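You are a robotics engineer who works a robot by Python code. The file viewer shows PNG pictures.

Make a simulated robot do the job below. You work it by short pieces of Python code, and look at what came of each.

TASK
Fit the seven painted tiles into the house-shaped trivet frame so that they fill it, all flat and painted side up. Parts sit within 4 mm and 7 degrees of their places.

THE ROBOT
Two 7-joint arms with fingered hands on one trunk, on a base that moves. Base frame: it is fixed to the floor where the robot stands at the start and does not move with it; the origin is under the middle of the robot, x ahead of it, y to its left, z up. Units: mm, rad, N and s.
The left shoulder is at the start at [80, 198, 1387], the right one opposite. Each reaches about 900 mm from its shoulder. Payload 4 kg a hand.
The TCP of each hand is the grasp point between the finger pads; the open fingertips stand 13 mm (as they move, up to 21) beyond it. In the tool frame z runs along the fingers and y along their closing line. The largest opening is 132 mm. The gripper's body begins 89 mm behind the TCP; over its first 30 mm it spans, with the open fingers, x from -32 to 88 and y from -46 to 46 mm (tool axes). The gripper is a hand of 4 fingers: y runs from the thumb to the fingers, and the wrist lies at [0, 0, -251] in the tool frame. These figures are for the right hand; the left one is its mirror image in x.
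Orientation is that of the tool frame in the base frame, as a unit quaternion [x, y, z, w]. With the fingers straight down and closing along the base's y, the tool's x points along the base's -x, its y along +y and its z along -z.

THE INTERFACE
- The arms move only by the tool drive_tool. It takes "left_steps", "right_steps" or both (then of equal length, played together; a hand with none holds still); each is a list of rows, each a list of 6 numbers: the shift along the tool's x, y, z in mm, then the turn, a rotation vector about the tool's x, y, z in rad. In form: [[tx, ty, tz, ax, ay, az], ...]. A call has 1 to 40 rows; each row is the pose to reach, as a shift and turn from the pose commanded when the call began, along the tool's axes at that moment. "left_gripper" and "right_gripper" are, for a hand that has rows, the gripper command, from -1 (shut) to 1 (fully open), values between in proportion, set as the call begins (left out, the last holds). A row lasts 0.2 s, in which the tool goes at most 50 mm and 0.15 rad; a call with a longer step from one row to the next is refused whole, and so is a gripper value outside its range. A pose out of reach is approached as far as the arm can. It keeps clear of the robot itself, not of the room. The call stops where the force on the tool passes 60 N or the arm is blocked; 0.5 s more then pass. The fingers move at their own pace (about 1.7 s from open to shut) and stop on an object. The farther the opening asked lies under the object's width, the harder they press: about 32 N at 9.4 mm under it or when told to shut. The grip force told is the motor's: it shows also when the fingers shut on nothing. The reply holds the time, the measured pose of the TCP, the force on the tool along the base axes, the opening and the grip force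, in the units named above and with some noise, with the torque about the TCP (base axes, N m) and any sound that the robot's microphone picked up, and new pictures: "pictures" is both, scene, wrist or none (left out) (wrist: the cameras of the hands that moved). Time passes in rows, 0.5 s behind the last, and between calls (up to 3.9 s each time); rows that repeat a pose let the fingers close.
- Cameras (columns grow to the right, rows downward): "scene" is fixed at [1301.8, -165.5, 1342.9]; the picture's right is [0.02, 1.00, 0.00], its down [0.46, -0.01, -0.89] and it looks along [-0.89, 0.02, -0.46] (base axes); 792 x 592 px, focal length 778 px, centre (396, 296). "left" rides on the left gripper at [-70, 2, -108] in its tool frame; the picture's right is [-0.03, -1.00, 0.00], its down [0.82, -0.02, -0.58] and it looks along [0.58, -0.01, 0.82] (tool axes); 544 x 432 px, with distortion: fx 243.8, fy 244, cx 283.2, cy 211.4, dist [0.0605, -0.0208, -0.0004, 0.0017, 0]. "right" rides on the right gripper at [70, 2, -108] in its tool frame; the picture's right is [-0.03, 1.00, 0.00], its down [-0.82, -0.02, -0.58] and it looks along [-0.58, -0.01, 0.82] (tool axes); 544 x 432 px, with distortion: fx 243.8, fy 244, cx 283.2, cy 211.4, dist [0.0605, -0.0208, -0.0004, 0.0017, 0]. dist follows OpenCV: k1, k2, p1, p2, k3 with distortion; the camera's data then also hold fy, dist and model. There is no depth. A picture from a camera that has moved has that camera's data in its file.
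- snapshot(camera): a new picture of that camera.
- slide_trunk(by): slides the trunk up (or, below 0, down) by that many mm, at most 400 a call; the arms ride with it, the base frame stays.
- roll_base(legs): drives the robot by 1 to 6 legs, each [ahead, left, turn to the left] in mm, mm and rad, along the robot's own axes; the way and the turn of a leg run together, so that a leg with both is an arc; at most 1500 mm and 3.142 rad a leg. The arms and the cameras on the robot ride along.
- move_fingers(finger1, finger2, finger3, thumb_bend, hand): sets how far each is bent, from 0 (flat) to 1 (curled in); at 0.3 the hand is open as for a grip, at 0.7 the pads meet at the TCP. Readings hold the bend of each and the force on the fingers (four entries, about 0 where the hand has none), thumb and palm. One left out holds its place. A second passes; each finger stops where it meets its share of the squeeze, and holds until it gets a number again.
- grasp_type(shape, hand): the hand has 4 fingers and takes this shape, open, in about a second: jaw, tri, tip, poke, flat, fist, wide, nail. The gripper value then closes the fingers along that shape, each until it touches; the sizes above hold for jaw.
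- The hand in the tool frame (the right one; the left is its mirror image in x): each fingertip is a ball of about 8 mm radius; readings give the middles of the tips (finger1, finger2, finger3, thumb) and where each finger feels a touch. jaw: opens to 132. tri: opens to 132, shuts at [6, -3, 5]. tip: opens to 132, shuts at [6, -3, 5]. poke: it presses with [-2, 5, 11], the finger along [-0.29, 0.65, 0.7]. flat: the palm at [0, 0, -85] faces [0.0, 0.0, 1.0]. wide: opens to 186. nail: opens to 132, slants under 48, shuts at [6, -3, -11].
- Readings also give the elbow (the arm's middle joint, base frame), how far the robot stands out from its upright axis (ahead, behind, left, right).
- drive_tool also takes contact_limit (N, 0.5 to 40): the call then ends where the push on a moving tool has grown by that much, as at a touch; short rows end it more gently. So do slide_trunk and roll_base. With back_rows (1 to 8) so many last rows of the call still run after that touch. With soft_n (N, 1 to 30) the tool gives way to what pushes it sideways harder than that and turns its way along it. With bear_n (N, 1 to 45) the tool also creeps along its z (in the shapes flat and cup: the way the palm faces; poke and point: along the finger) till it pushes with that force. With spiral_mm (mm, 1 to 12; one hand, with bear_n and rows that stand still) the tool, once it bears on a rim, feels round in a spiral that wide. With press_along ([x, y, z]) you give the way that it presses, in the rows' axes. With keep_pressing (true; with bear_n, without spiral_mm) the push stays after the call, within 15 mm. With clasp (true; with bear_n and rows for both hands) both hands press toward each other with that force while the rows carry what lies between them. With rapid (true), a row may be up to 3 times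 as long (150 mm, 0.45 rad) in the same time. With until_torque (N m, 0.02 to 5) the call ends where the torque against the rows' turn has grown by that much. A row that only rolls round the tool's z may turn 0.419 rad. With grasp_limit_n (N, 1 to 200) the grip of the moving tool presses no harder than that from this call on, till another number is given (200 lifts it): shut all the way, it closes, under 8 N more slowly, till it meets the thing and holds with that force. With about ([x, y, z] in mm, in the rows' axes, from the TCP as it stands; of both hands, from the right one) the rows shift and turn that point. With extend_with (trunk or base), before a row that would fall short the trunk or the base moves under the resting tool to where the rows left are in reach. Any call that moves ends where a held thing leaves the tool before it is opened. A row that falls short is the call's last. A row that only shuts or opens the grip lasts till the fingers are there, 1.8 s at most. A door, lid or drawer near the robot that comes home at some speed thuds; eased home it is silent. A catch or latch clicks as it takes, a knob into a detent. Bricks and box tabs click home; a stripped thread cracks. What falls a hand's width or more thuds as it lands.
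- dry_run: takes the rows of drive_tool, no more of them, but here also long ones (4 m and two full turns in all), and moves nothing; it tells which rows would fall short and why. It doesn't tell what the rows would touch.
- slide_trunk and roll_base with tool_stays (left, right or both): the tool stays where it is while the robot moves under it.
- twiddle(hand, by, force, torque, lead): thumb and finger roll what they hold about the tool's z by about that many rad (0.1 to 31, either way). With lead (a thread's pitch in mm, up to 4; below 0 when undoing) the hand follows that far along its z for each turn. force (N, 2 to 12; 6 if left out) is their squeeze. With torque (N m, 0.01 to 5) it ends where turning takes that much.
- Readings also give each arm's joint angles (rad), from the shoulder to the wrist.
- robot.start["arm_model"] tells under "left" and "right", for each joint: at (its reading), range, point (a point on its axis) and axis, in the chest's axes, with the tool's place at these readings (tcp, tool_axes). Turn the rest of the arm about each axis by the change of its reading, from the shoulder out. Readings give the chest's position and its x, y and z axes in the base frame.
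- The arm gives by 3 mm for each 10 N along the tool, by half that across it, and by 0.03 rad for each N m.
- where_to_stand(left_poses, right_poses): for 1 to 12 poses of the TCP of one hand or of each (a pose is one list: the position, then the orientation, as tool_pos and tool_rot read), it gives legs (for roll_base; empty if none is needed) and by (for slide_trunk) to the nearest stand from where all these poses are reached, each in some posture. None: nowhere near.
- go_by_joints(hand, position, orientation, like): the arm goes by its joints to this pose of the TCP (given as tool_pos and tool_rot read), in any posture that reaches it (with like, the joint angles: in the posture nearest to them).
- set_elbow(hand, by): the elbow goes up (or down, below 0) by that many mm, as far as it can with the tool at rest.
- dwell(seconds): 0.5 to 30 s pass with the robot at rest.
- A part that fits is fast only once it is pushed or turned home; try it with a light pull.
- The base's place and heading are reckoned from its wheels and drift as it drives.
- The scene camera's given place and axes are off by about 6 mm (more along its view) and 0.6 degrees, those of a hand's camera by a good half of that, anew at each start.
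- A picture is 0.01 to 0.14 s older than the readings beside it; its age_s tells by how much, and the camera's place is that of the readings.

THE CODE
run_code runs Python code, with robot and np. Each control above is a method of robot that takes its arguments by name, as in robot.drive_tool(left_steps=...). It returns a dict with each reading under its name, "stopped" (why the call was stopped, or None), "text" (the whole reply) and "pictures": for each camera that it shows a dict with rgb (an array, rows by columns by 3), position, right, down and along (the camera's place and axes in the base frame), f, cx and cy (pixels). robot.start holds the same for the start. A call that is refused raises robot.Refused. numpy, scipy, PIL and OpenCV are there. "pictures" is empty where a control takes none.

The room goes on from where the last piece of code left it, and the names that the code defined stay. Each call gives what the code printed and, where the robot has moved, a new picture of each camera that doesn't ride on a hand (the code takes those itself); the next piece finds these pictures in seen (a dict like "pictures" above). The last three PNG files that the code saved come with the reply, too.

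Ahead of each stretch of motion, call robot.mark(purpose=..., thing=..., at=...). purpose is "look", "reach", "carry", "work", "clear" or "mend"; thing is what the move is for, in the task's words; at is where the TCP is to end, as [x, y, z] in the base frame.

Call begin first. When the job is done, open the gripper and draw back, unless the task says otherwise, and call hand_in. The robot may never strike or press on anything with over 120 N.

Request:
begin()

```text
The code runs in /workdir/runs/start0.
time: 0.0
left_tool_pos: [579.8, 82.4, 986.2]
left_tool_rot: [0.001, 1.0, 0.0, -0.002]
left_contact_force: [0.1, -0.5, -0.9]
left_ft_torque: [0.01, -0.01, 0.02]
left_width: 131.9
left_gripper_force: 0.0
left_shape: jaw
left_bend: [0.3, 0.3, 0.3, 0.3]
left_finger forces: [0.0, 0.0, 0.0, 0.0, 0.0, 0.1]
left_fingertips: [[-18.0, 74.9, 5.4], [18.6, 74.0, 4.7], [17.9, -73.9, 5.0], [-18.3, -74.3, 5.1]]
left_joint angles: [-0.225, 0.527, 0.18, 1.316, 1.967, 2.728, -2.519]
left_elbow: [294.6, 149.8, 1139.1]
right_tool_pos: [324.9, -211.4, 1046.1]
right_tool_rot: [0.0, 1.0, 0.0, 0.0]
right_contact_force: [0.0, 0.4, 1.0]
right_ft_torque: [-0.02, 0.01, 0.01]
right_width: 132.0
right_gripper_force: 0.1
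right_shape: jaw
right_bend: [0.3, 0.3, 0.3, 0.3]
right_finger forces: [0.0, 0.0, 0.1, 0.1, 0.1, 0.0]
right_fingertips: [[17.5, 74.5, 5.7], [-18.6, 74.1, 4.7], [-17.6, -73.5, 5.3], [18.5, -74.3, 5.6]]
right_joint angles: [0.056, -1.145, 1.634, 1.567, 1.862, 2.843, 0.236]
right_elbow: [39.0, -193.3, 1185.9]
trunk travel left (down, up): [-797.0, 43.0]
robot x, y, heading: [-2.6, -1.4, -0.002]
stands out: [675.0, 275.0, 279.0, 294.0]
chest position: [2.1, -1.1, 1388.0]
chest axes: [[1.0, 0.0, -0.0018], [0.0, 1.0, 0.0004], [0.0018, -0.0004, 1.0]]
at 0 s; pictures: scene
```

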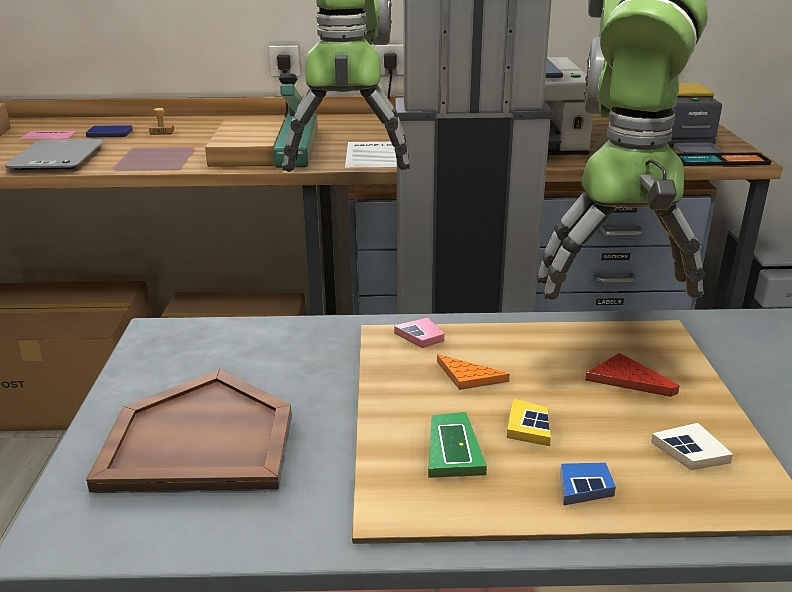

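```python
import numpy as np, cv2, json
from PIL import Image
print(robot.start.keys())
for k,v in robot.start.items():
    if k not in('pictures','text'): print(k, v)
P={}
for c in ['scene','left','right']:
    r=robot.snapshot(camera=c)
    p=r['pictures'][c]
    P[c]=p
    print(c,{k:v for k,v in p.items() if k!='rgb'})
    im=Image.fromarray(p['rgb'])
    im=im.resize((im.width*2,im.height*2),Image.LANCZOS)
    im.save(f'{c}0.png')
print(r['text'])
```

```text
dict_keys(['stopped', 'text', 'time', 'left_tool_pos', 'left_tool_rot', 'left_contact_force', 'left_ft_torque', 'left_width', 'left_gripper_force', 'left_shape', 'left_bend', 'left_finger forces', 'left_fingertips', 'left_joint angles', 'left_elbow', 'right_tool_pos', 'right_tool_rot', 'right_contact_force', 'right_ft_torque', 'right_width', 'right_gripper_force', 'right_shape', 'right_bend', 'right_finger forces', 'right_fingertips', 'right_joint angles', 'right_elbow', 'trunk travel left (down, up)', 'robot x, y, heading', 'stands out', 'chest position', 'chest axes', 'pictures', 'arm_model'])
stopped None
time 0.0
left_tool_pos [579.8, 82.4, 986.2]
left_tool_rot [0.001, 1.0, 0.0, -0.002]
left_contact_force [0.1, -0.5, -0.9]
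left_ft_torque [0.01, -0.01, 0.02]
left_width 131.9
left_gripper_force 0.0
left_shape jaw
left_bend [0.3, 0.3, 0.3, 0.3]
left_finger forces [0.0, 0.0, 0.0, 0.0, 0.0, 0.1]
left_fingertips [[-18.0, 74.9, 5.4], [18.6, 74.0, 4.7], [17.9, -73.9, 5.0], [-18.3, -74.3, 5.1]]
left_joint angles [-0.225, 0.527, 0.18, 1.316, 1.967, 2.728, -2.519]
left_elbow [294.6, 149.8, 1139.1]
right_tool_pos [324.9, -211.4, 1046.1]
right_tool_rot [0.0, 1.0, 0.0, 0.0]
right_contact_force [0.0, 0.4, 1.0]
right_ft_torque [-0.02, 0.01, 0.01]
right_width 132.0
right_gripper_force 0.1
right_shape jaw
right_bend [0.3, 0.3, 0.3, 0.3]
right_finger forces [0.0, 0.0, 0.1, 0.1, 0.1, 0.0]
right_fingertips [[17.5, 74.5, 5.7], [-18.6, 74.1, 4.7], [-17.6, -73.5, 5.3], [18.5, -74.3, 5.6]]
right_joint angles [0.056, -1.145, 1.634, 1.567, 1.862, 2.843, 0.236]
right_elbow [39.0, -193.3, 1185.9]
trunk travel left (down, up) [-797.0, 43.0]
robot x, y, heading [-2.6, -1.4, -0.002]
stands out [675.0, 275.0, 279.0, 294.0]
chest position [2.1, -1.1, 1388.0]
chest axes [[1.0, 0.0, -0.0018], [0.0, 1.0, 0.0004], [0.0018, -0.0004, 1.0]]
arm_model {'left': {'at': [-0.22567, 0.52657, 0.18064, 1.31633, 1.96768, 2.72812, -2.51903], 'range': [[-1.8675, 1.8675], [-1.15192, 2.16421], [-0.45379, 1.65806], [0.03491, 2.56563], [-2.86234, 2.86234], [-2.86234, 2.86234], [-3.00197, 3.00197]], 'point': [[77.3, 198.1, 100.3], [77.4, 198.1, 0.2], [160.0, 179.1, -144.8], [293.2, 148.5, -248.8], [394.1, 125.3, -238.4], [575.8, 83.6, -147.3], [576.0, 83.6, -217.3]], 'axis': [[-0.0018, 0.0004, 1.0], [-0.2238, -0.9746, 0.0], [-0.2238, -0.9746, 0.0], [-0.2238, -0.9746, 0.0], [-0.8757, 0.2011, -0.439], [-0.7048, 0.5053, 0.498], [-0.0028, 0.0004, 1.0]], 'slides': [False, False, False, False, False, False, False], 'tcp': [576.5, 83.5, -398.6], 'tool_axes':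 [[-1.0, 0.0002, -0.0028], [0.0002, 1.0, -0.0004], [0.0028, -0.0004, -1.0]]}, 'right': {'at': [0.05603, -1.14406, 1.63363, 1.568, 1.86262, 2.84366, 0.23562], 'range': [[-1.8675, 1.8675], [-1.15192, 2.16421], [-0.45379, 1.65806], [0.03491, 2.56563], [-2.86234, 2.86234], [-2.86234, 2.86234], [-3.00197, 3.00197]], 'point': [[77.3, -197.0, 100.4], [77.4, -197.0, 0.4], [-75.1, -188.5, -69.4], [35.8, -194.7, -200.5], [138.7, -200.5, -186.5], [321.7, -210.7, -89.1], [321.9, -210.8, -159.1]], 'axis': [[0.0018, -0.0004, -1.0], [-0.0561, -0.9984, 0.0003], [-0.0561, -0.9984, 0.0003], [-0.0561, -0.9984, 0.0003], [0.8817, -0.0494, 0.4693], [0.8435, 0.202, -0.4977], [0.003, -0.0002, -1.0]], 'slides': [False, False, False, False, False, False, False], 'tcp': [322.4, -210.8, -340.5], 'tool_axes': [[-1.0, 0.0001, -0.003], [0.0001, 1.0, -0.0002], [0.003, -0.0002, -1.0]]}}
scene {'position': array([1301.8, -165.5, 1342.9]), 'right': array([0.0204, 0.9998, 0.    ]), 'down': array([ 0.4557, -0.0093, -0.8901]), 'along': array([-0.8899,  0.0181, -0.4558]), 'f': 777.8, 'cx': 396.0, 'cy': 296.0, 'age_s': 0.06}
left {'position': array([ 651.2,   84. , 1094.2]), 'right': array([ 2.430e-02, -9.997e-01, -8.000e-04]), 'down': array([-0.8158, -0.0202,  0.578 ]), 'along': array([-0.5778, -0.0133, -0.816 ]), 'f': 243.8, 'cx': 283.2, 'cy': 211.4, 'fy': 244.0, 'dist': array([ 0.0605, -0.0208, -0.0004,  0.0017,  0.    ]), 'model': 'radial', 'age_s': 0.021}
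right {'position': array([ 257.2, -209.7, 1153.2]), 'right': array([0.0238, 0.9997, 0.0013]), 'down': array([ 0.8158, -0.0203,  0.578 ]), 'along': array([ 0.5778, -0.0127, -0.816 ]), 'f': 243.8, 'cx': 283.2, 'cy': 211.4, 'fy': 244.0, 'dist': array([ 0.0605, -0.0208, -0.0004,  0.0017,  0.    ]), 'model': 'radial', 'age_s': 0.036}
taken
at 0 s; pictures: scene0.png, left0.png, right0.png
```

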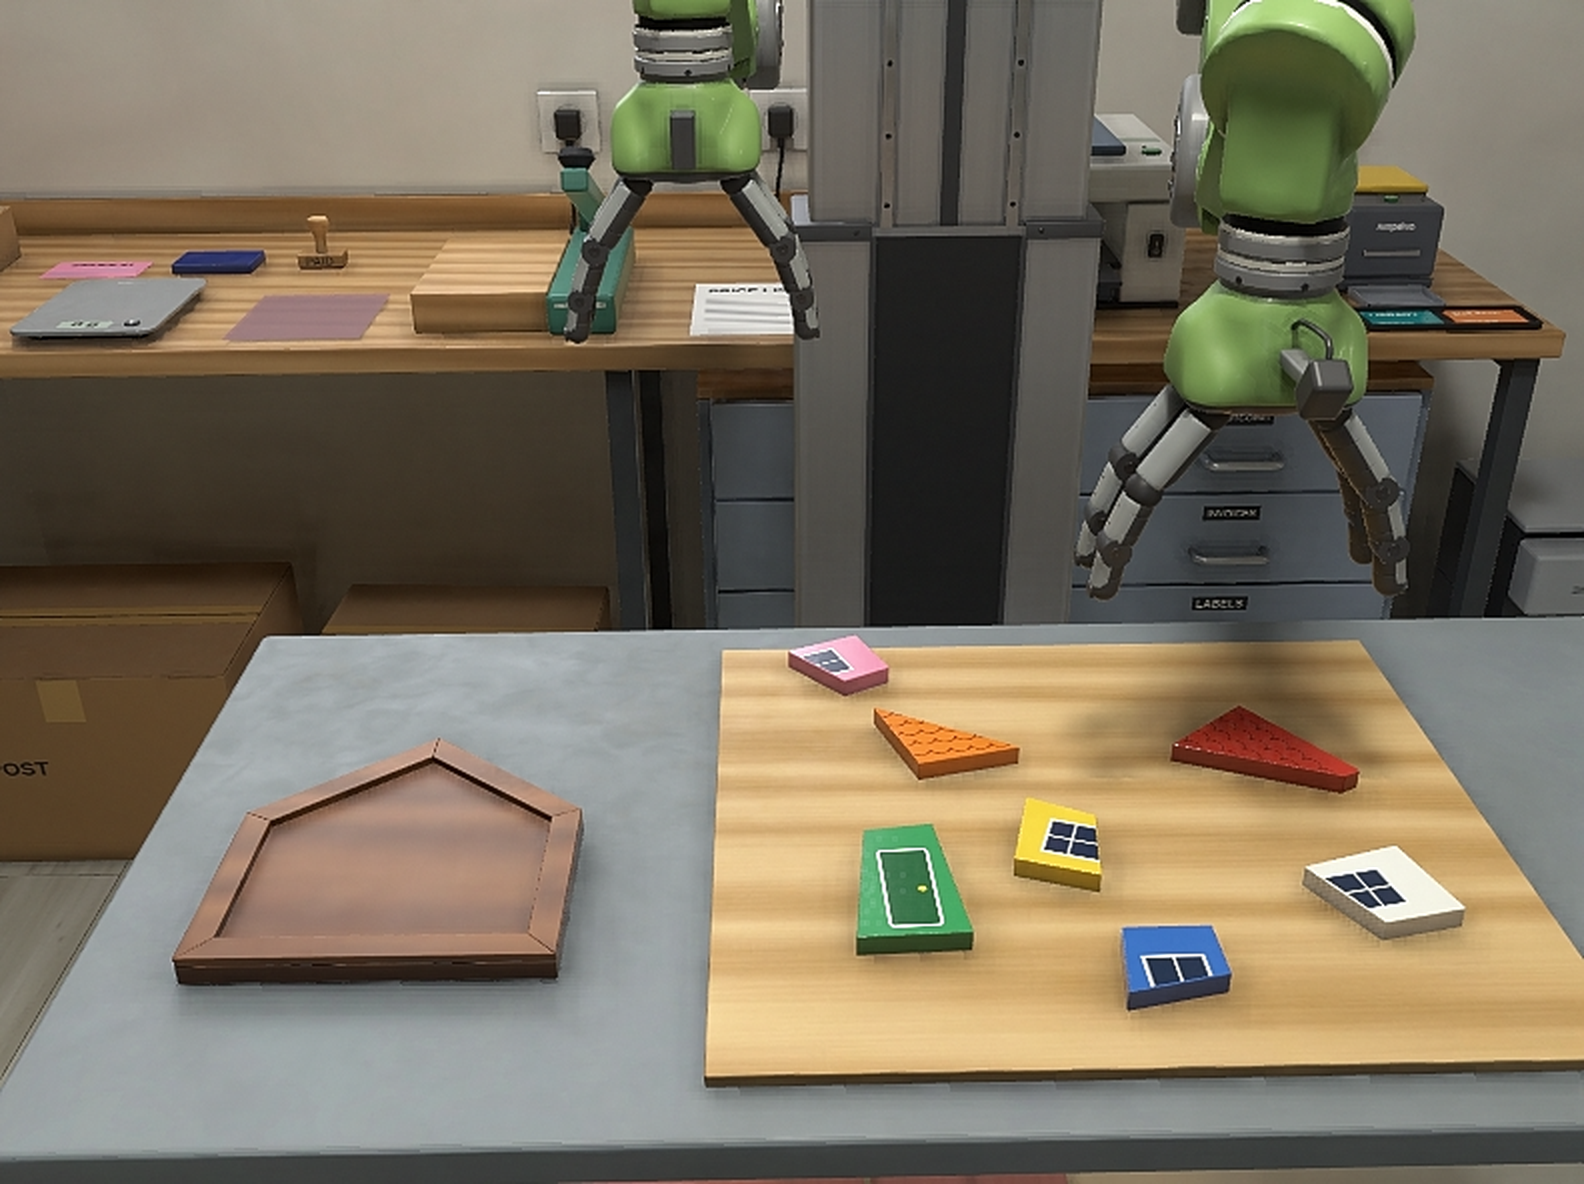

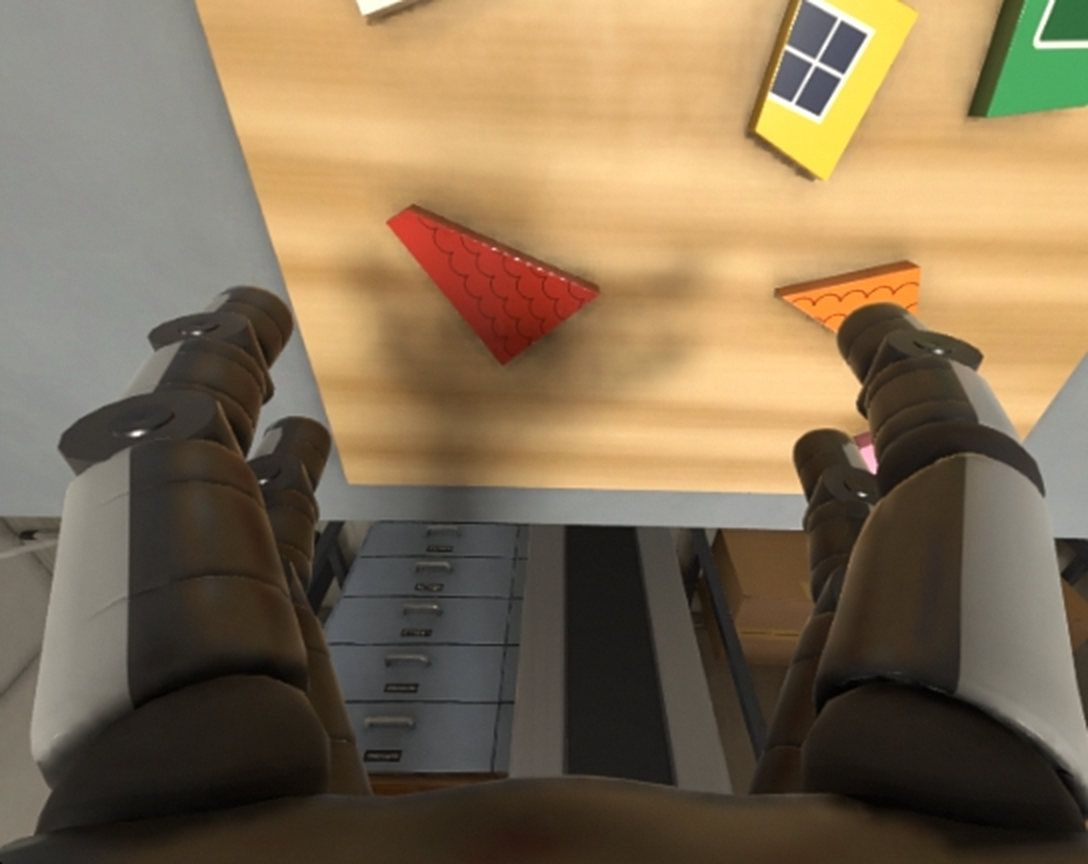

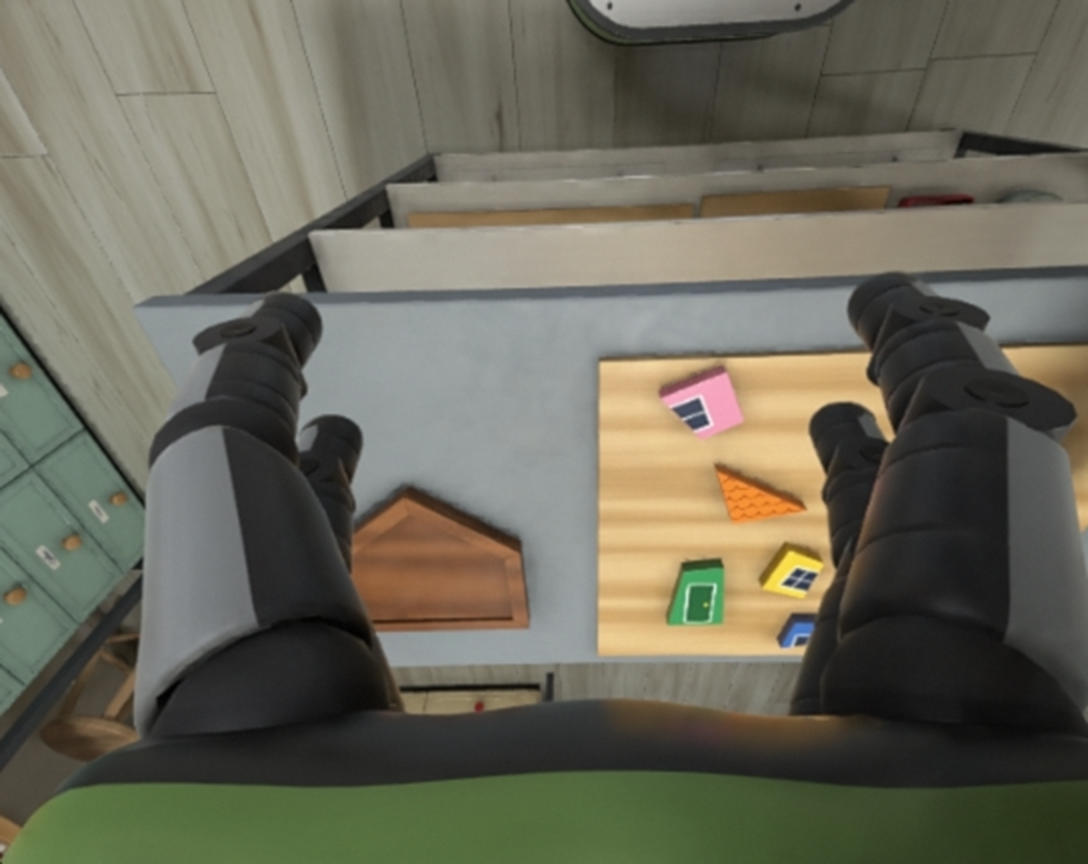

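```python
def snap(c,n=6):
    ps=[robot.snapshot(camera=c)['pictures'][c] for i in range(n)]
    p=dict(ps[-1])
    p['rgb']=np.mean([q['rgb'].astype(np.float32) for q in ps],0)
    for k in ['position','right','down','along']:
        p[k]=np.mean([q[k] for q in ps],0)
    return p
S0=snap('scene',12); L0=snap('left',8); R0=snap('right',8)
from PIL import ImageDraw
def crop(p,x0,y0,x1,y1,s,name=None,grid=10,pts=None,gamma=1.0):
    a=np.clip(p['rgb'],0,255)
    a=(255*(a/255.)**gamma).astype(np.uint8)
    im=Image.fromarray(a).crop((x0,y0,x1,y1)).resize(((x1-x0)*s,(y1-y0)*s),Image.BICUBIC)
    d=ImageDraw.Draw(im)
    if grid:
        for x in range((x0//grid+1)*grid,x1,grid):
            X=(x-x0+0.5)*s
            d.line([(X,0),(X,6)],fill=(0,255,255)); d.text((X-8,8),str(x),fill=(0,0,255))
        for y in range((y0//grid+1)*grid,y1,grid):
            Y=(y-y0+0.5)*s
            d.line([(0,Y),(6,Y)],fill=(0,255,255)); d.text((8,Y-5),str(y),fill=(0,0,255))
    if pts is not None:
        for poly in pts:
            q=[((u-x0+0.5)*s,(v-y0+0.5)*s) for u,v in poly]
            if len(q)>1: d.line(q+[q[0]],fill=(0,255,255),width=1)
            else: d.ellipse([q[0][0]-2,q[0][1]-2,q[0][0]+2,q[0][1]+2],outline=(0,255,255))
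    if name: im.save(name)
    return im
crop(S0,380,305,570,490,7,'a.png')
crop(S0,545,340,745,515,7,'b.png')
crop(S0,75,355,305,505,6,'c.png')
```

```text
at 0 s; pictures: a.png, b.png, c.png
```

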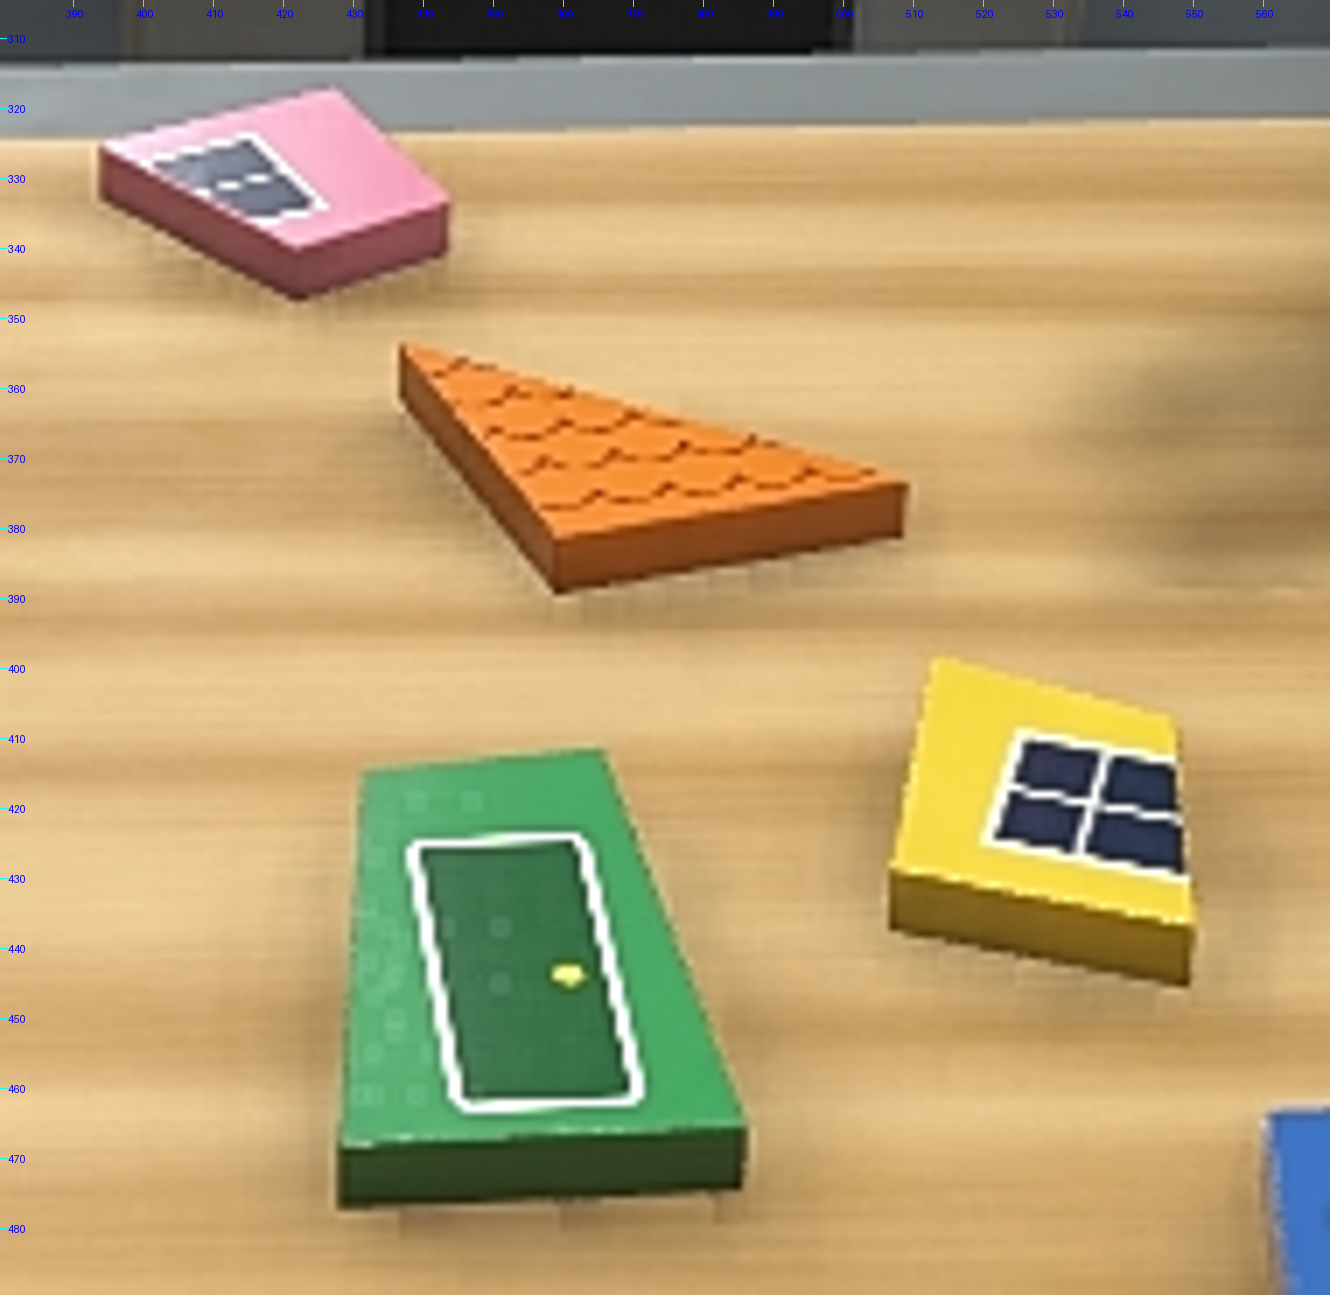

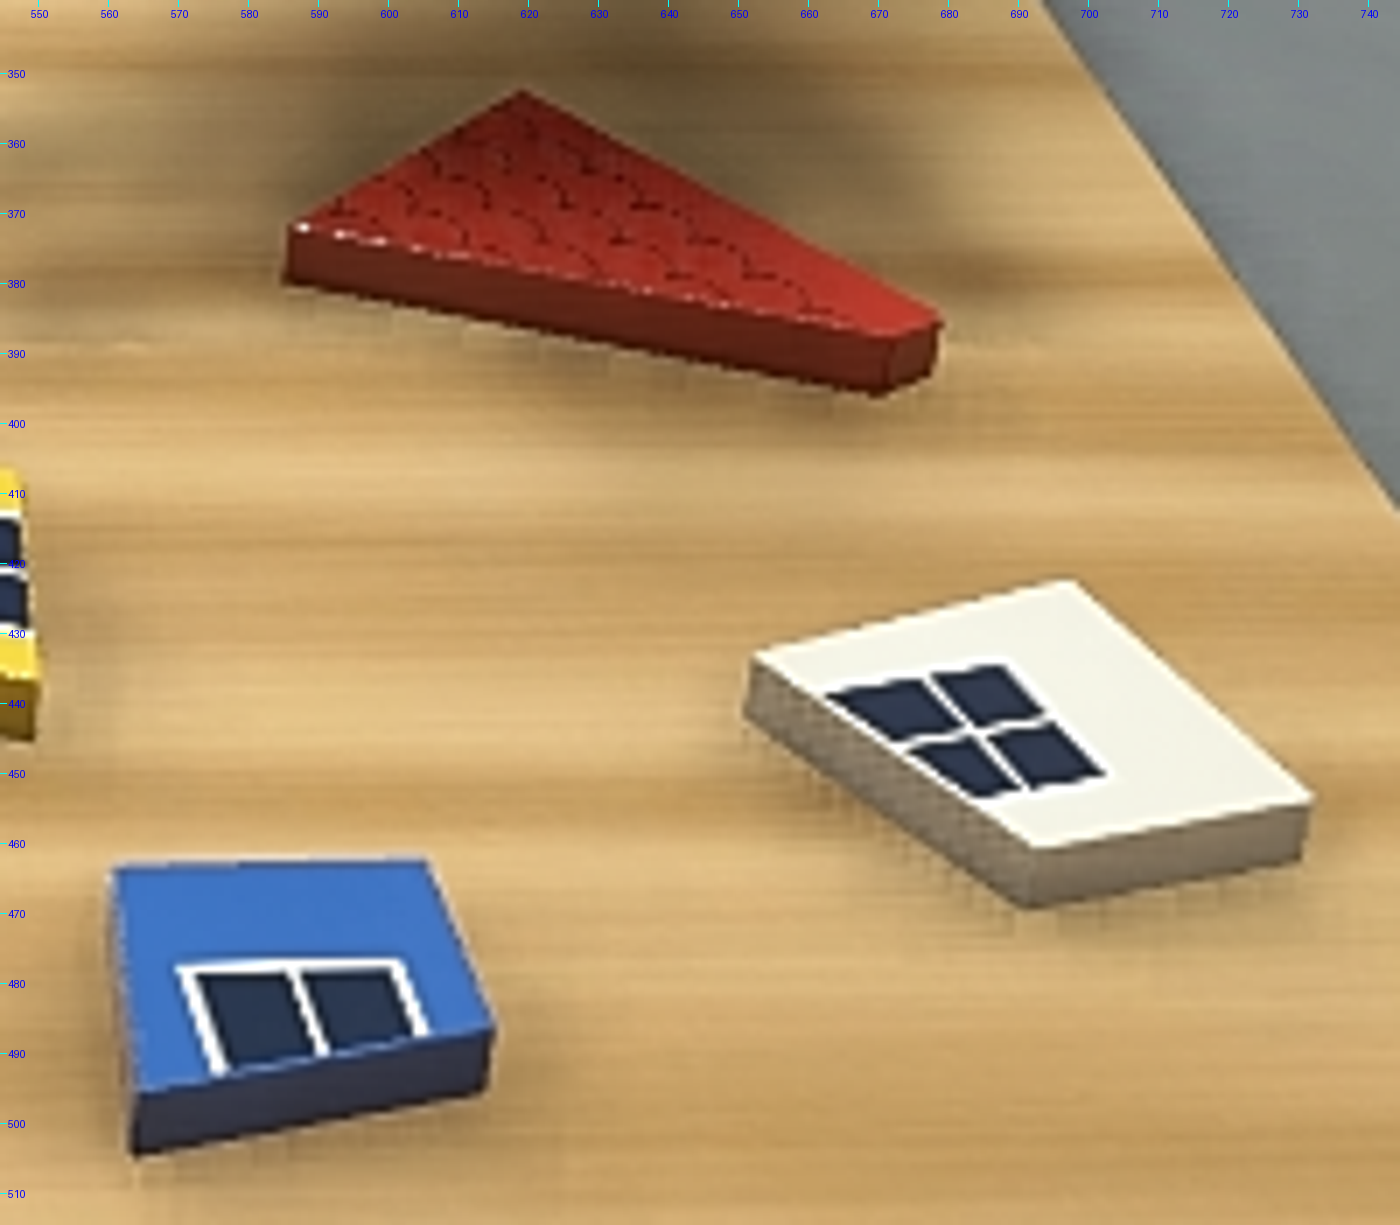

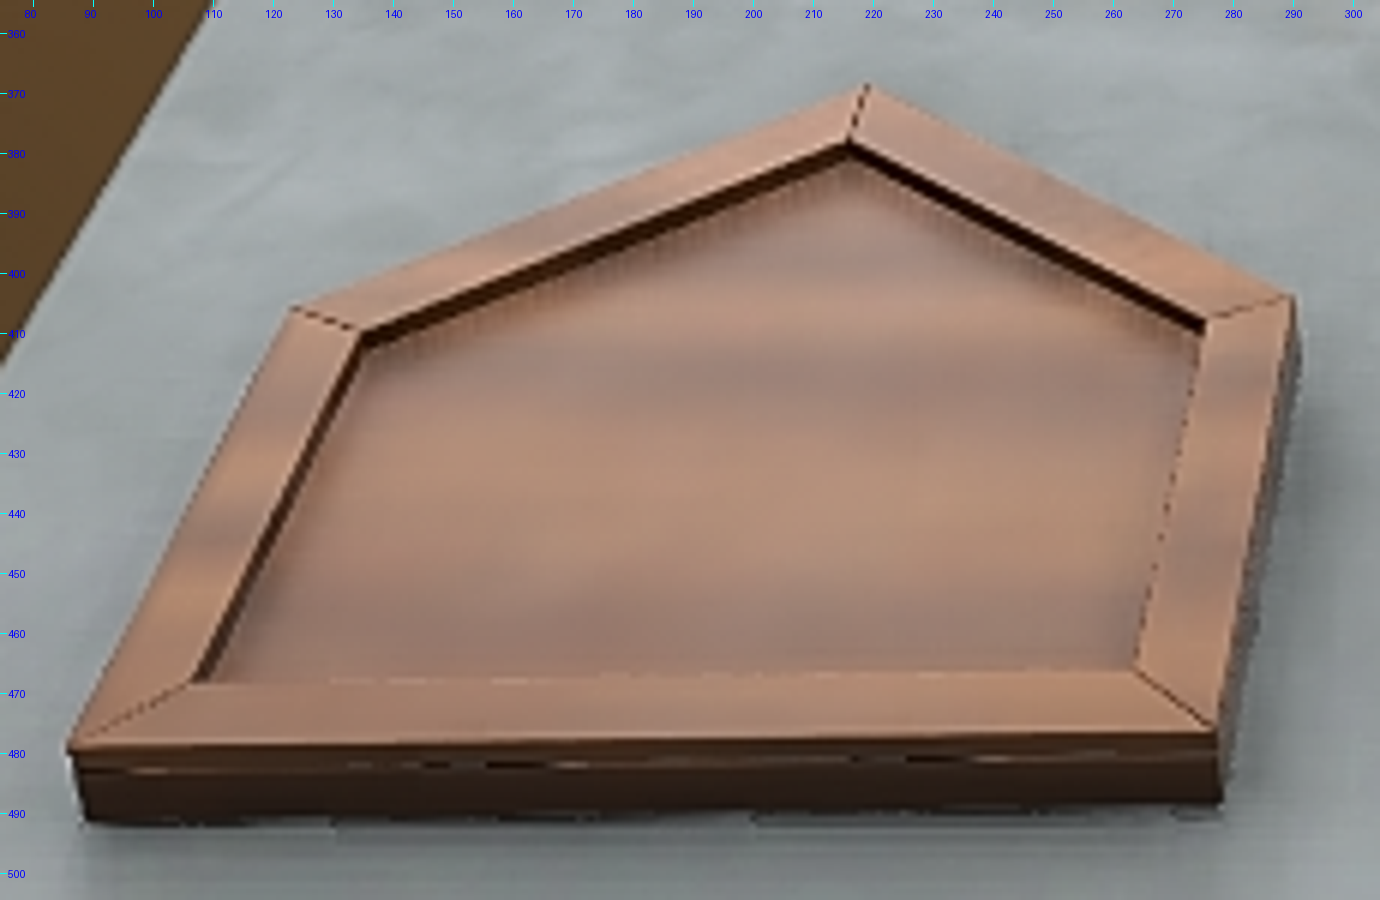

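```python
crop(L0,170,0,330,200,6,'a.png')
crop(L0,360,0,544,240,5,'b.png')
crop(R0,170,165,430,340,5,'c.png')
```

```text
at 0 s; pictures: a.png, b.png, c.png
```

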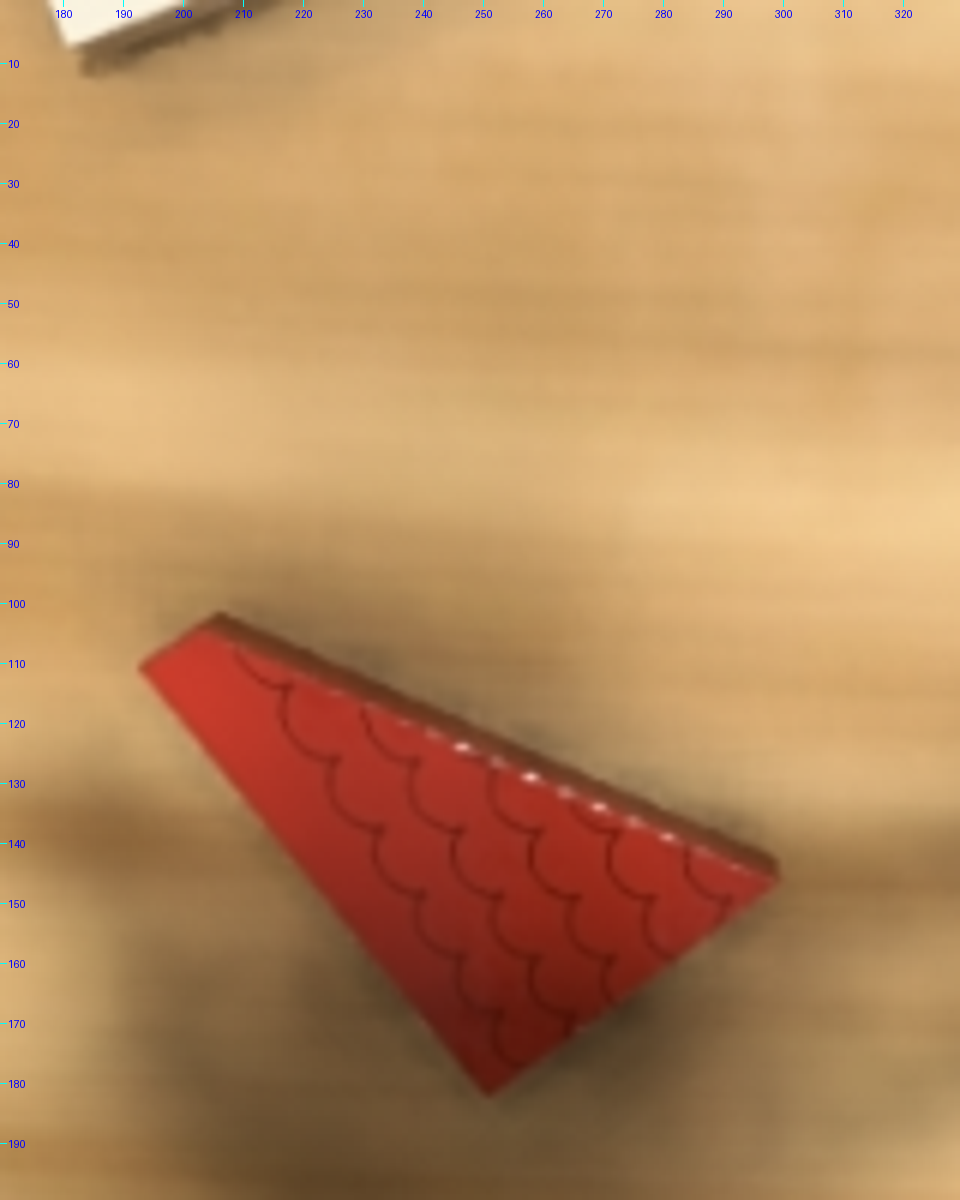

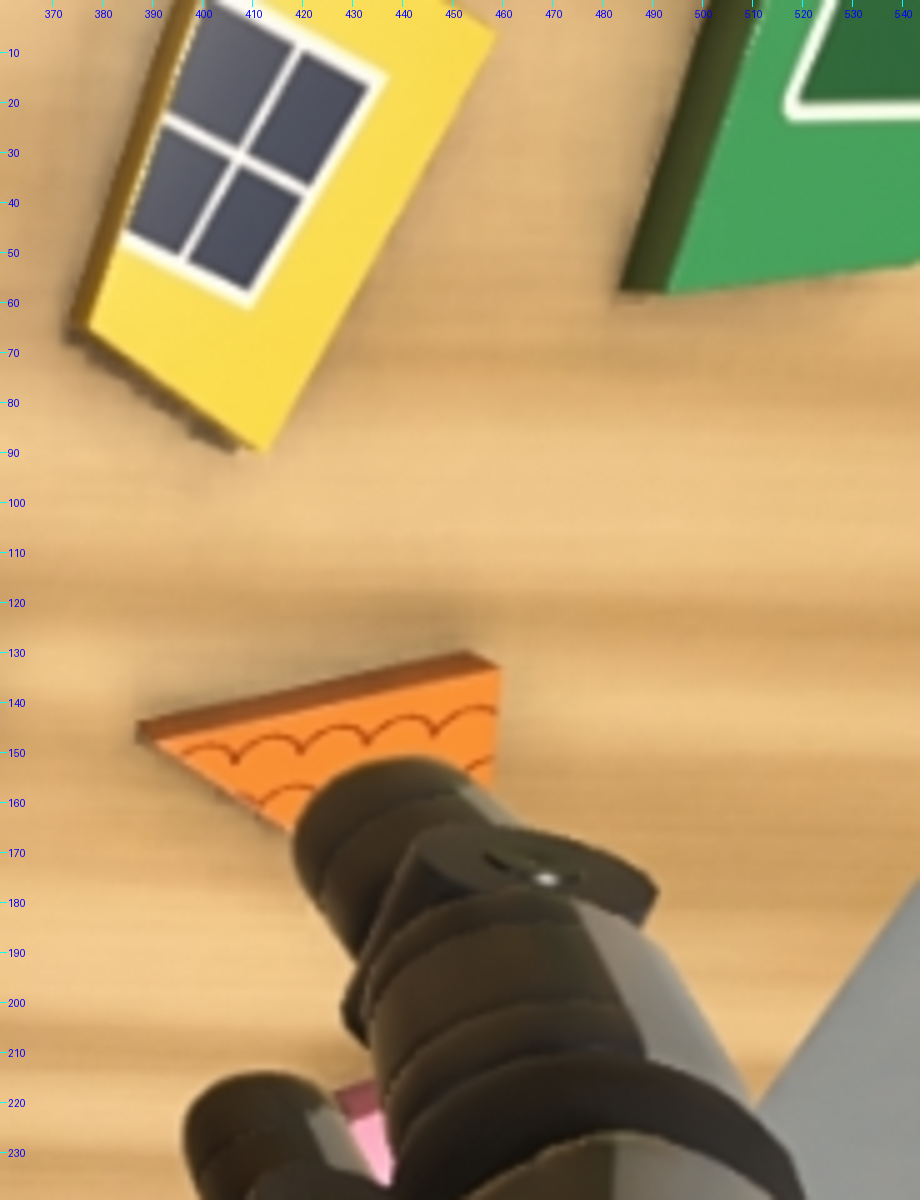

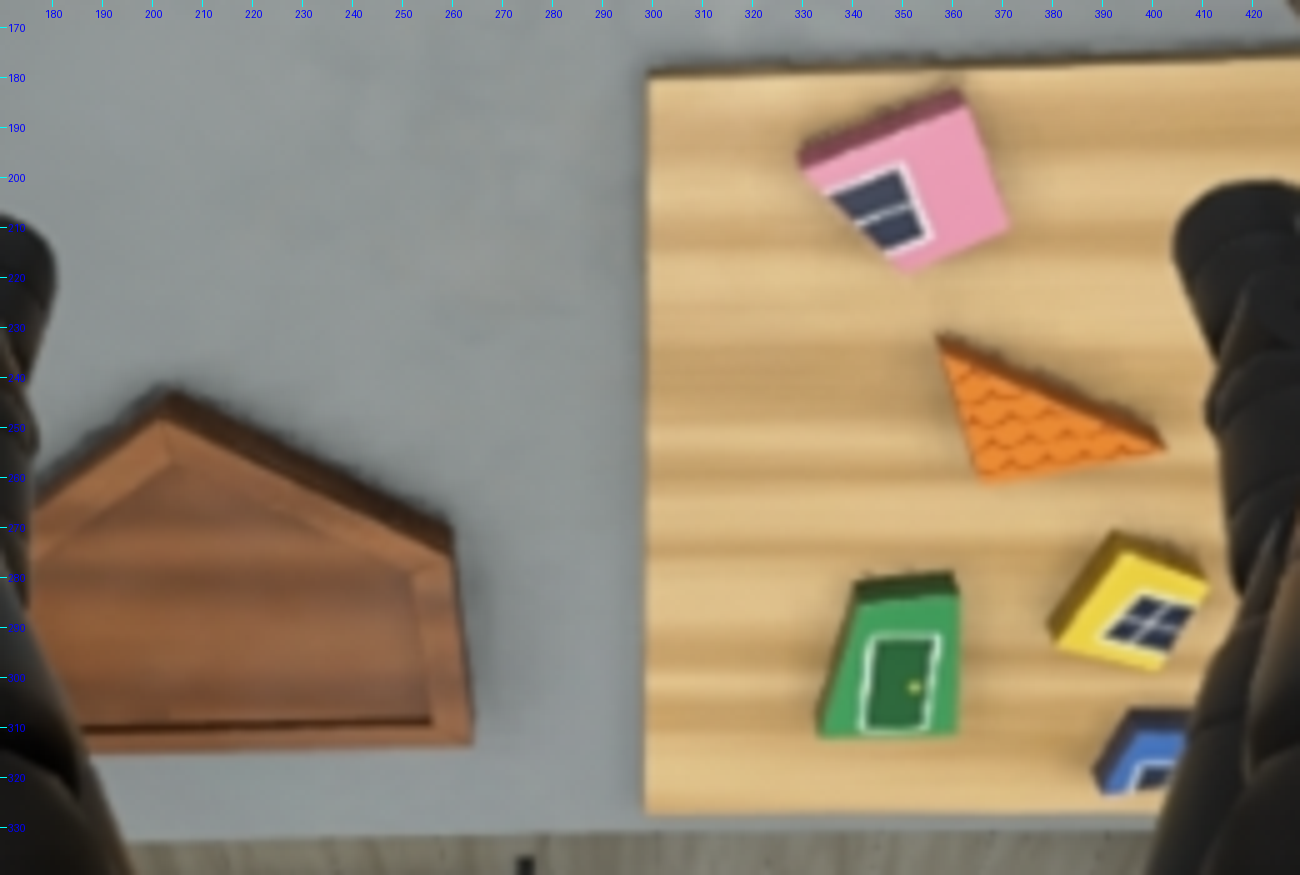

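```python
from scipy.spatial.transform import Rotation as Rot
from scipy.optimize import least_squares
def cv(X,Y,x0,y0,s): return (X/s+x0-0.5,Y/s+y0-0.5)
A=lambda X,Y:cv(X,Y,380,305,7)
B=lambda X,Y:cv(X,Y,545,340,7)
C=lambda X,Y:cv(X,Y,75,355,6)
sc={
'pink':[A(98,147),A(336,88),A(451,203),A(298,249)],
'orange':[A(400,342),A(909,484),A(555,540)],
'yellow':[A(932,655),A(1174,716),A(1196,926),A(890,868)],
'green':[A(361,771),A(605,748),A(749,1125),A(338,1145)],
'red':[B(289,226),B(523,89),B(944,322),B(887,337)],
'white':[B(751,655),B(1071,579),B(1315,799),B(1036,848)],
'blue':[B(111,868),B(427,858),B(496,1026),B(136,1093)],
'fin':[C(190,683),C(360,331),C(849,139),C(1206,319),C(1134,670)],
'fout':[C(66,745),C(292,307),C(868,84),C(1295,295),C(1218,730)],
}
La=lambda X,Y:cv(X,Y,170,0,6); Lb=lambda X,Y:cv(X,Y,360,0,5); Rc=lambda X,Y:cv(X,Y,170,165,5)
lo={('red',0):La(780,880),('red',1):La(489,1099),('red',2):La(137,667),('red',3):La(201,627),
('yellow',0):Lb(265,454),('yellow',1):Lb(88,327),('yellow',3):Lb(496,34),('green',1):Lb(667,294),('orange',2):Lb(502,667),('orange',1):Lb(152,739),('white',1):La(68,47)}
ro={('pink',0):Rc(802,171),('pink',1):Rc(968,105),('pink',2):Rc(1011,228),('pink',3):Rc(906,275),
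('orange',0):Rc(940,347),('orange',1):Rc(1168,449),('orange',2):Rc(980,482),
('yellow',0):Rc(1123,550),('yellow',1):Rc(1210,584),('yellow',2):Rc(1160,671),('yellow',3):Rc(1055,646),
('green',0):Rc(855,602),('green',1):Rc(960,593),('green',2):Rc(958,735),('green',3):Rc(817,738),
('fout',2):Rc(160,417),('fout',3):Rc(452,558),('fout',4):Rc(473,744),('fin',4):Rc(431,717),('fin',3):Rc(412,572),('fin',2):Rc(171,463)}
def camR(p):
    M=np.array([p['right'],p['down'],p['along']],float).T
    u,s,vt=np.linalg.svd(M); return u@vt
def proj(p,X,R=None,t=None):
    R=camR(p) if R is None else R; t=p['position'] if t is None else t
    Y=(np.atleast_2d(X)-t)@R
    x=Y[:,0]/Y[:,2]; y=Y[:,1]/Y[:,2]
    if 'dist' in p:
        k1,k2,p1,p2,k3=p['dist']; r2=x*x+y*y
        g=1+k1*r2+k2*r2*r2+k3*r2**3
        x,y=x*g+2*p1*x*y+p2*(r2+2*x*x), y*g+p1*(r2+2*y*y)+2*p2*x*y
    return np.c_[p['f']*x+p['cx']-0.5,p.get('fy',p['f'])*y+p['cy']-0.5]
def ray(p,uv,R=None):
    R=camR(p) if R is None else R
    uv=np.atleast_2d(np.array(uv,float))+0.5
    K=np.array([[p['f'],0,p['cx']],[0,p.get('fy',p['f']),p['cy']],[0,0,1]])
    n=cv2.undistortPointsIter(uv.reshape(-1,1,2),K,np.array(p.get('dist',np.zeros(5))),None,None,(3,50,1e-9)).reshape(-1,2)
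    d=np.c_[n,np.ones(len(n))]@R.T
    return d/np.linalg.norm(d,axis=1)[:,None]
def onz(p,uv,z,R=None,t=None):
    t=p['position'] if t is None else t
    d=ray(p,uv,R); return t+d*((z-t[2])/d[:,2])[:,None]
def tri(obs):
    M=np.zeros((3,3));b=np.zeros(3)
    for p,uv in obs:
        d=ray(p,uv)[0]; Q=np.eye(3)-np.outer(d,d); M+=Q;b+=Q@p['position']
    X=np.linalg.solve(M,b)
    return X,[np.round(proj(p,X)[0]-uv,1) for p,uv in obs]
np.set_printoptions(suppress=True,precision=2,linewidth=160)
for k,v in lo.items(): print('L',k,*tri([(S0,sc[k[0]][k[1]]),(L0,v)]))
for k,v in ro.items(): print('R',k,*tri([(S0,sc[k[0]][k[1]]),(R0,v)]))
```

```text
L ('red', 0) [565.85  65.   866.62] [array([1. , 0.4]), array([1. , 0.6])]
L ('red', 1) [525.94 113.63 867.77] [array([0.8, 0.2]), array([0.8, 0.4])]
L ('red', 2) [595.5  160.76 867.33] [array([ 1.1, -0.1]), array([1.4, 0.3])]
L ('red', 3) [601.41 149.91 868.6 ] [array([ 1.4, -0.1]), array([1.7, 0.5])]
L ('yellow', 0) [614.66 -25.55 865.85] [array([0.7, 0.5]), array([0.8, 0.6])]
L ('yellow', 1) [632.31   8.34 866.52] [array([0.9, 0.5]), array([1.2, 0.8])]
L ('yellow', 3) [667.45 -39.62 865.45] [array([0.8, 0.6]), array([1.2, 0.8])]
L ('green', 1) [637.42 -78.35 866.  ] [array([0.2, 0.2]), array([0.4, 0.3])]
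L ('orange', 2) [579.88 -80.33 864.74] [array([0.3, 0.3]), array([0.4, 0.4])]
L ('orange', 1) [565.49 -21.59 864.89] [array([0.6, 0.5]), array([0.7, 0.6])]
L ('white', 1) [663.34 155.23 868.11] [array([ 0.8, -0.1]), array([1.1, 0.4])]
R ('pink', 0) [ 444.28 -148.87  861.48] [array([ 1.3, -0.3]), array([-1.2, -0. ])]
R ('pink', 1) [ 423.97 -105.49  861.98] [array([ 0.7, -0.2]), array([-0.8, -0. ])]
R ('pink', 2) [465.36 -86.87 861.48] [array([ 1.2, -0.4]), array([-1.2, -0.1])]
R ('pink', 3) [ 481.64 -114.77  861.8 ] [array([ 1.3, -0.4]), array([-1.1, -0.1])]
R ('orange', 0) [511.25 -99.45 860.57] [array([ 0.9, -0.3]), array([-0.7, -0.1])]
R ('orange', 1) [556.63 -19.32 860.69] [array([ 1.2, -0.6]), array([-1. , -0.2])]
R ('orange', 2) [571.72 -77.96 860.52] [array([ 1.6, -0.6]), array([-1.2, -0.2])]
R ('yellow', 0) [605.74 -22.99 861.22] [array([ 1.4, -0.7]), array([-1.1, -0.3])]
R ('yellow', 1) [623.33  11.06 861.86] [array([ 1.5, -0.8]), array([-1.1, -0.3])]
R ('yellow', 2) [674.01   5.12 861.66] [array([ 2.3, -1.2]), array([-1.5, -0.5])]
R ('yellow', 3) [659.4  -36.73 861.33] [array([ 2.2, -1. ]), array([-1.4, -0.3])]
R ('green', 0) [ 634.29 -113.07  860.84] [array([ 1.5, -0.4]), array([-0.9, -0.1])]
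R ('green', 1) [629.13 -75.84 861.03] [array([ 1.6, -0.6]), array([-1. , -0.2])]
R ('green', 2) [716.72 -64.27 861.38] [array([ 2.6, -0.9]), array([-1.4, -0.3])]
R ('green', 3) [ 719.69 -120.46  860.92] [array([ 2.7, -0.6]), array([-1.3, -0.1])]
R ('fout', 2) [ 537.84 -351.76  858.43] [array([1.4, 0.5]), array([-1.1,  0.3])]
R ('fout', 3) [ 609.96 -261.73  858.95] [array([2.4, 0.3]), array([-1.4,  0.2])]
R ('fout', 4) [ 726.66 -262.04  858.34] [array([2.8, 0.4]), array([-1.3,  0.3])]
R ('fin', 4) [ 709.92 -277.88  856.66] [array([2.3, 0.4]), array([-1.1,  0.2])]
R ('fin', 3) [ 617.22 -276.86  859.01] [array([2.3, 0.4]), array([-1.3,  0.3])]
R ('fin', 2) [ 558.23 -351.84  859.31] [array([1.2, 0.4]), array([-0.9,  0.2])]
at 0 s; pictures: none, as the robot has not moved
```

```python
keys=[(n,i) for n in sc for i in range(len(sc[n]))]
cams=[S0,L0,R0]
def unpack(x):
    cs=[]
    for j,p in enumerate(cams):
        cs.append((Rot.from_rotvec(x[6*j:6*j+3]).as_matrix()@camR(p),p['position']+x[6*j+3:6*j+6]))
    zt,zf=x[18],x[19]
    pts={k:np.r_[x[20+2*i:22+2*i],zf if k[0][0]=='f' else zt] for i,k in enumerate(keys)}
    return cs,pts
def res(x):
    cs,pts=unpack(x); r=[]
    for k in keys:
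        r+=list((proj(S0,pts[k],*cs[0])[0]-sc[k[0]][k[1]])/0.3)
    for k,v in lo.items(): r+=list((proj(L0,pts[k],*cs[1])[0]-v)/0.4)
    for k,v in ro.items(): r+=list((proj(R0,pts[k],*cs[2])[0]-v)/0.4)
    r+=list(x[0:3]/0.007)+list(x[3:6]/5)+list(x[6:9]/0.005)+list(x[9:12]/2.5)+list(x[12:15]/0.005)+list(x[15:18]/2.5)
    return np.array(r)
x0=np.r_[np.zeros(18),863,860,np.concatenate([onz(S0,sc[k[0]][k[1]],863)[0,:2] for k in keys])]
s=least_squares(res,x0)
print(s.cost,s.x[:20].round(4).tolist())
cs,pts=unpack(s.x)
poly={n:np.array([pts[(n,i)][:2] for i in range(len(sc[n]))]) for n in sc}
def desc(Pn):
    e=np.roll(Pn,-1,0)-Pn; L=np.linalg.norm(e,axis=1); a=np.degrees(np.arctan2(e[:,1],e[:,0]))
    ang=180-np.abs((a-np.roll(a,1)+180)%360-180)
    ar=0.5*np.sum(Pn[:,0]*np.roll(Pn[:,1],-1)-Pn[:,1]*np.roll(Pn[:,0],-1))
    return f'len {L} dir {a} ang {ang} area {ar:.0f}'
for n in poly: print(n,poly[n].round(1).tolist(),'\n   ',desc(poly[n]))
def topview(p,z,xr,yr,s=3,R=None,t=None):
    # rows: +x down, cols: +y right (as seen by scene camera)
    xs=np.arange(xr[0],xr[1],1/s); ys=np.arange(yr[0],yr[1],1/s)
    X,Y=np.meshgrid(xs,ys,indexing='ij')
    uv=proj(p,np.c_[X.ravel(),Y.ravel(),np.full(X.size,z)],R,t).astype(np.float32)
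    return cv2.remap(np.clip(p['rgb'],0,255).astype(np.uint8),uv[:,0].reshape(X.shape),uv[:,1].reshape(X.shape),cv2.INTER_CUBIC)
Image.fromarray(topview(S0,s.x[18],(380,820),(-470,230),2,*cs[0])).save('a.png')
# thickness
for nm,top,bot in [('green',A(338,1145),A(338,1209)),('yellow',A(890,868),A(889,930)),('blue',B(136,1093),B(132,1159)),('white',B(1036,848),B(1029,910)),('orange',A(555,540),A(555,596)),('fout',C(66,745),C(87,822)),('fout',C(1218,730),C(1222,802)),('rim',C(849,139),C(849,159)),('rim',C(1206,319),C(1205,338)),('rim',C(360,331),C(362,351))]:
    z=s.x[19] if nm in('fout','rim') else s.x[18]
    T=onz(S0,top,z,*cs[0])[0]
    h=least_squares(lambda h:proj(S0,T-[0,0,h[0]],*cs[0])[0]-bot,[10]).x
    print(nm,h)
```

```text
36.88733248120402 [-0.0047, -0.0019, 0.0001, 3.6228, 1.987, 2.9568, 0.0018, 0.0017, 0.0027, -3.1634, -0.0215, -1.9862, -0.0041, -0.0021, -0.0083, 2.2577, -0.4752, 1.2471, 862.0579, 859.9712]
pink [[448.2, -150.7], [428.1, -106.9], [470.0, -88.6], [485.8, -116.6]] 
    len [48.19 45.72 32.15 50.8 ] dir [ 114.66   23.59  -60.48 -137.8 ] ang [ 72.47  88.93  95.93 102.68] area -1898
orange [[516.3, -101.2], [562.5, -21.2], [577.0, -80.1]] 
    len [92.37 60.66 64.27] dir [  59.99  -76.15 -160.84] ang [40.83 43.85 95.31] area -1941
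yellow [[611.6, -25.1], [629.2, 9.0], [679.8, 2.5], [664.7, -39.0]] 
    len [38.37 51.04 44.16 54.94] dir [  62.71   -7.31 -109.95  165.34] ang [ 77.36 109.98  77.36  95.3 ] area -2128
green [[639.2, -115.1], [634.5, -78.4], [721.8, -67.1], [724.5, -123.3]] 
    len [37.07 88.06 56.29 85.68] dir [ 97.24   7.38 -87.32 174.54] ang [102.7   90.13  85.31  81.86] area -4020
red [[561.9, 66.1], [520.6, 115.5], [591.4, 163.2], [596.7, 152.6]] 
    len [64.46 85.36 11.84 93.32] dir [ 129.88   33.95  -63.09 -111.92] ang [ 61.8   84.07  82.96 131.17] area -3152
white [[676.4, 105.7], [659.9, 157.9], [710.7, 173.6], [720.1, 131.2]] 
    len [54.78 53.09 43.4  50.62] dir [ 107.47   17.12  -77.46 -149.73] ang [ 77.19  89.65  85.42 107.73] area -2501
blue [[721.0, 3.7], [720.0, 47.3], [754.1, 47.5], [765.6, -2.4]] 
    len [43.62 34.06 51.23 45.04] dir [ 91.28   0.33 -76.97 172.21] ang [ 99.07  89.05 102.7   69.18] area -1821
fin [[714.3, -430.4], [619.0, -429.9], [559.7, -354.4], [619.6, -279.9], [714.6, -280.5]] 
    len [ 95.38  95.95  95.69  94.94 149.97] dir [179.66 128.16  51.21  -0.37 -90.08] ang [ 89.74 128.5  103.05 128.42  90.29] area -18746
fout [[728.8, -445.3], [611.3, -444.1], [539.9, -354.3], [612.6, -264.7], [729.9, -265.2]] 
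    len [117.51 114.72 115.4  117.23 180.07] dir [179.43 128.48  50.93  -0.25 -90.34] ang [ 89.77 129.05 102.45 128.82  89.9 ] area -27559
green [11.09]
yellow [11.15]
blue [11.06]
white [10.58]
orange [10.71]
fout [15.69]
fout [14.51]
rim [4.43]
rim [4.06]
rim [4.25]
at 0 s; pictures: a.png
```

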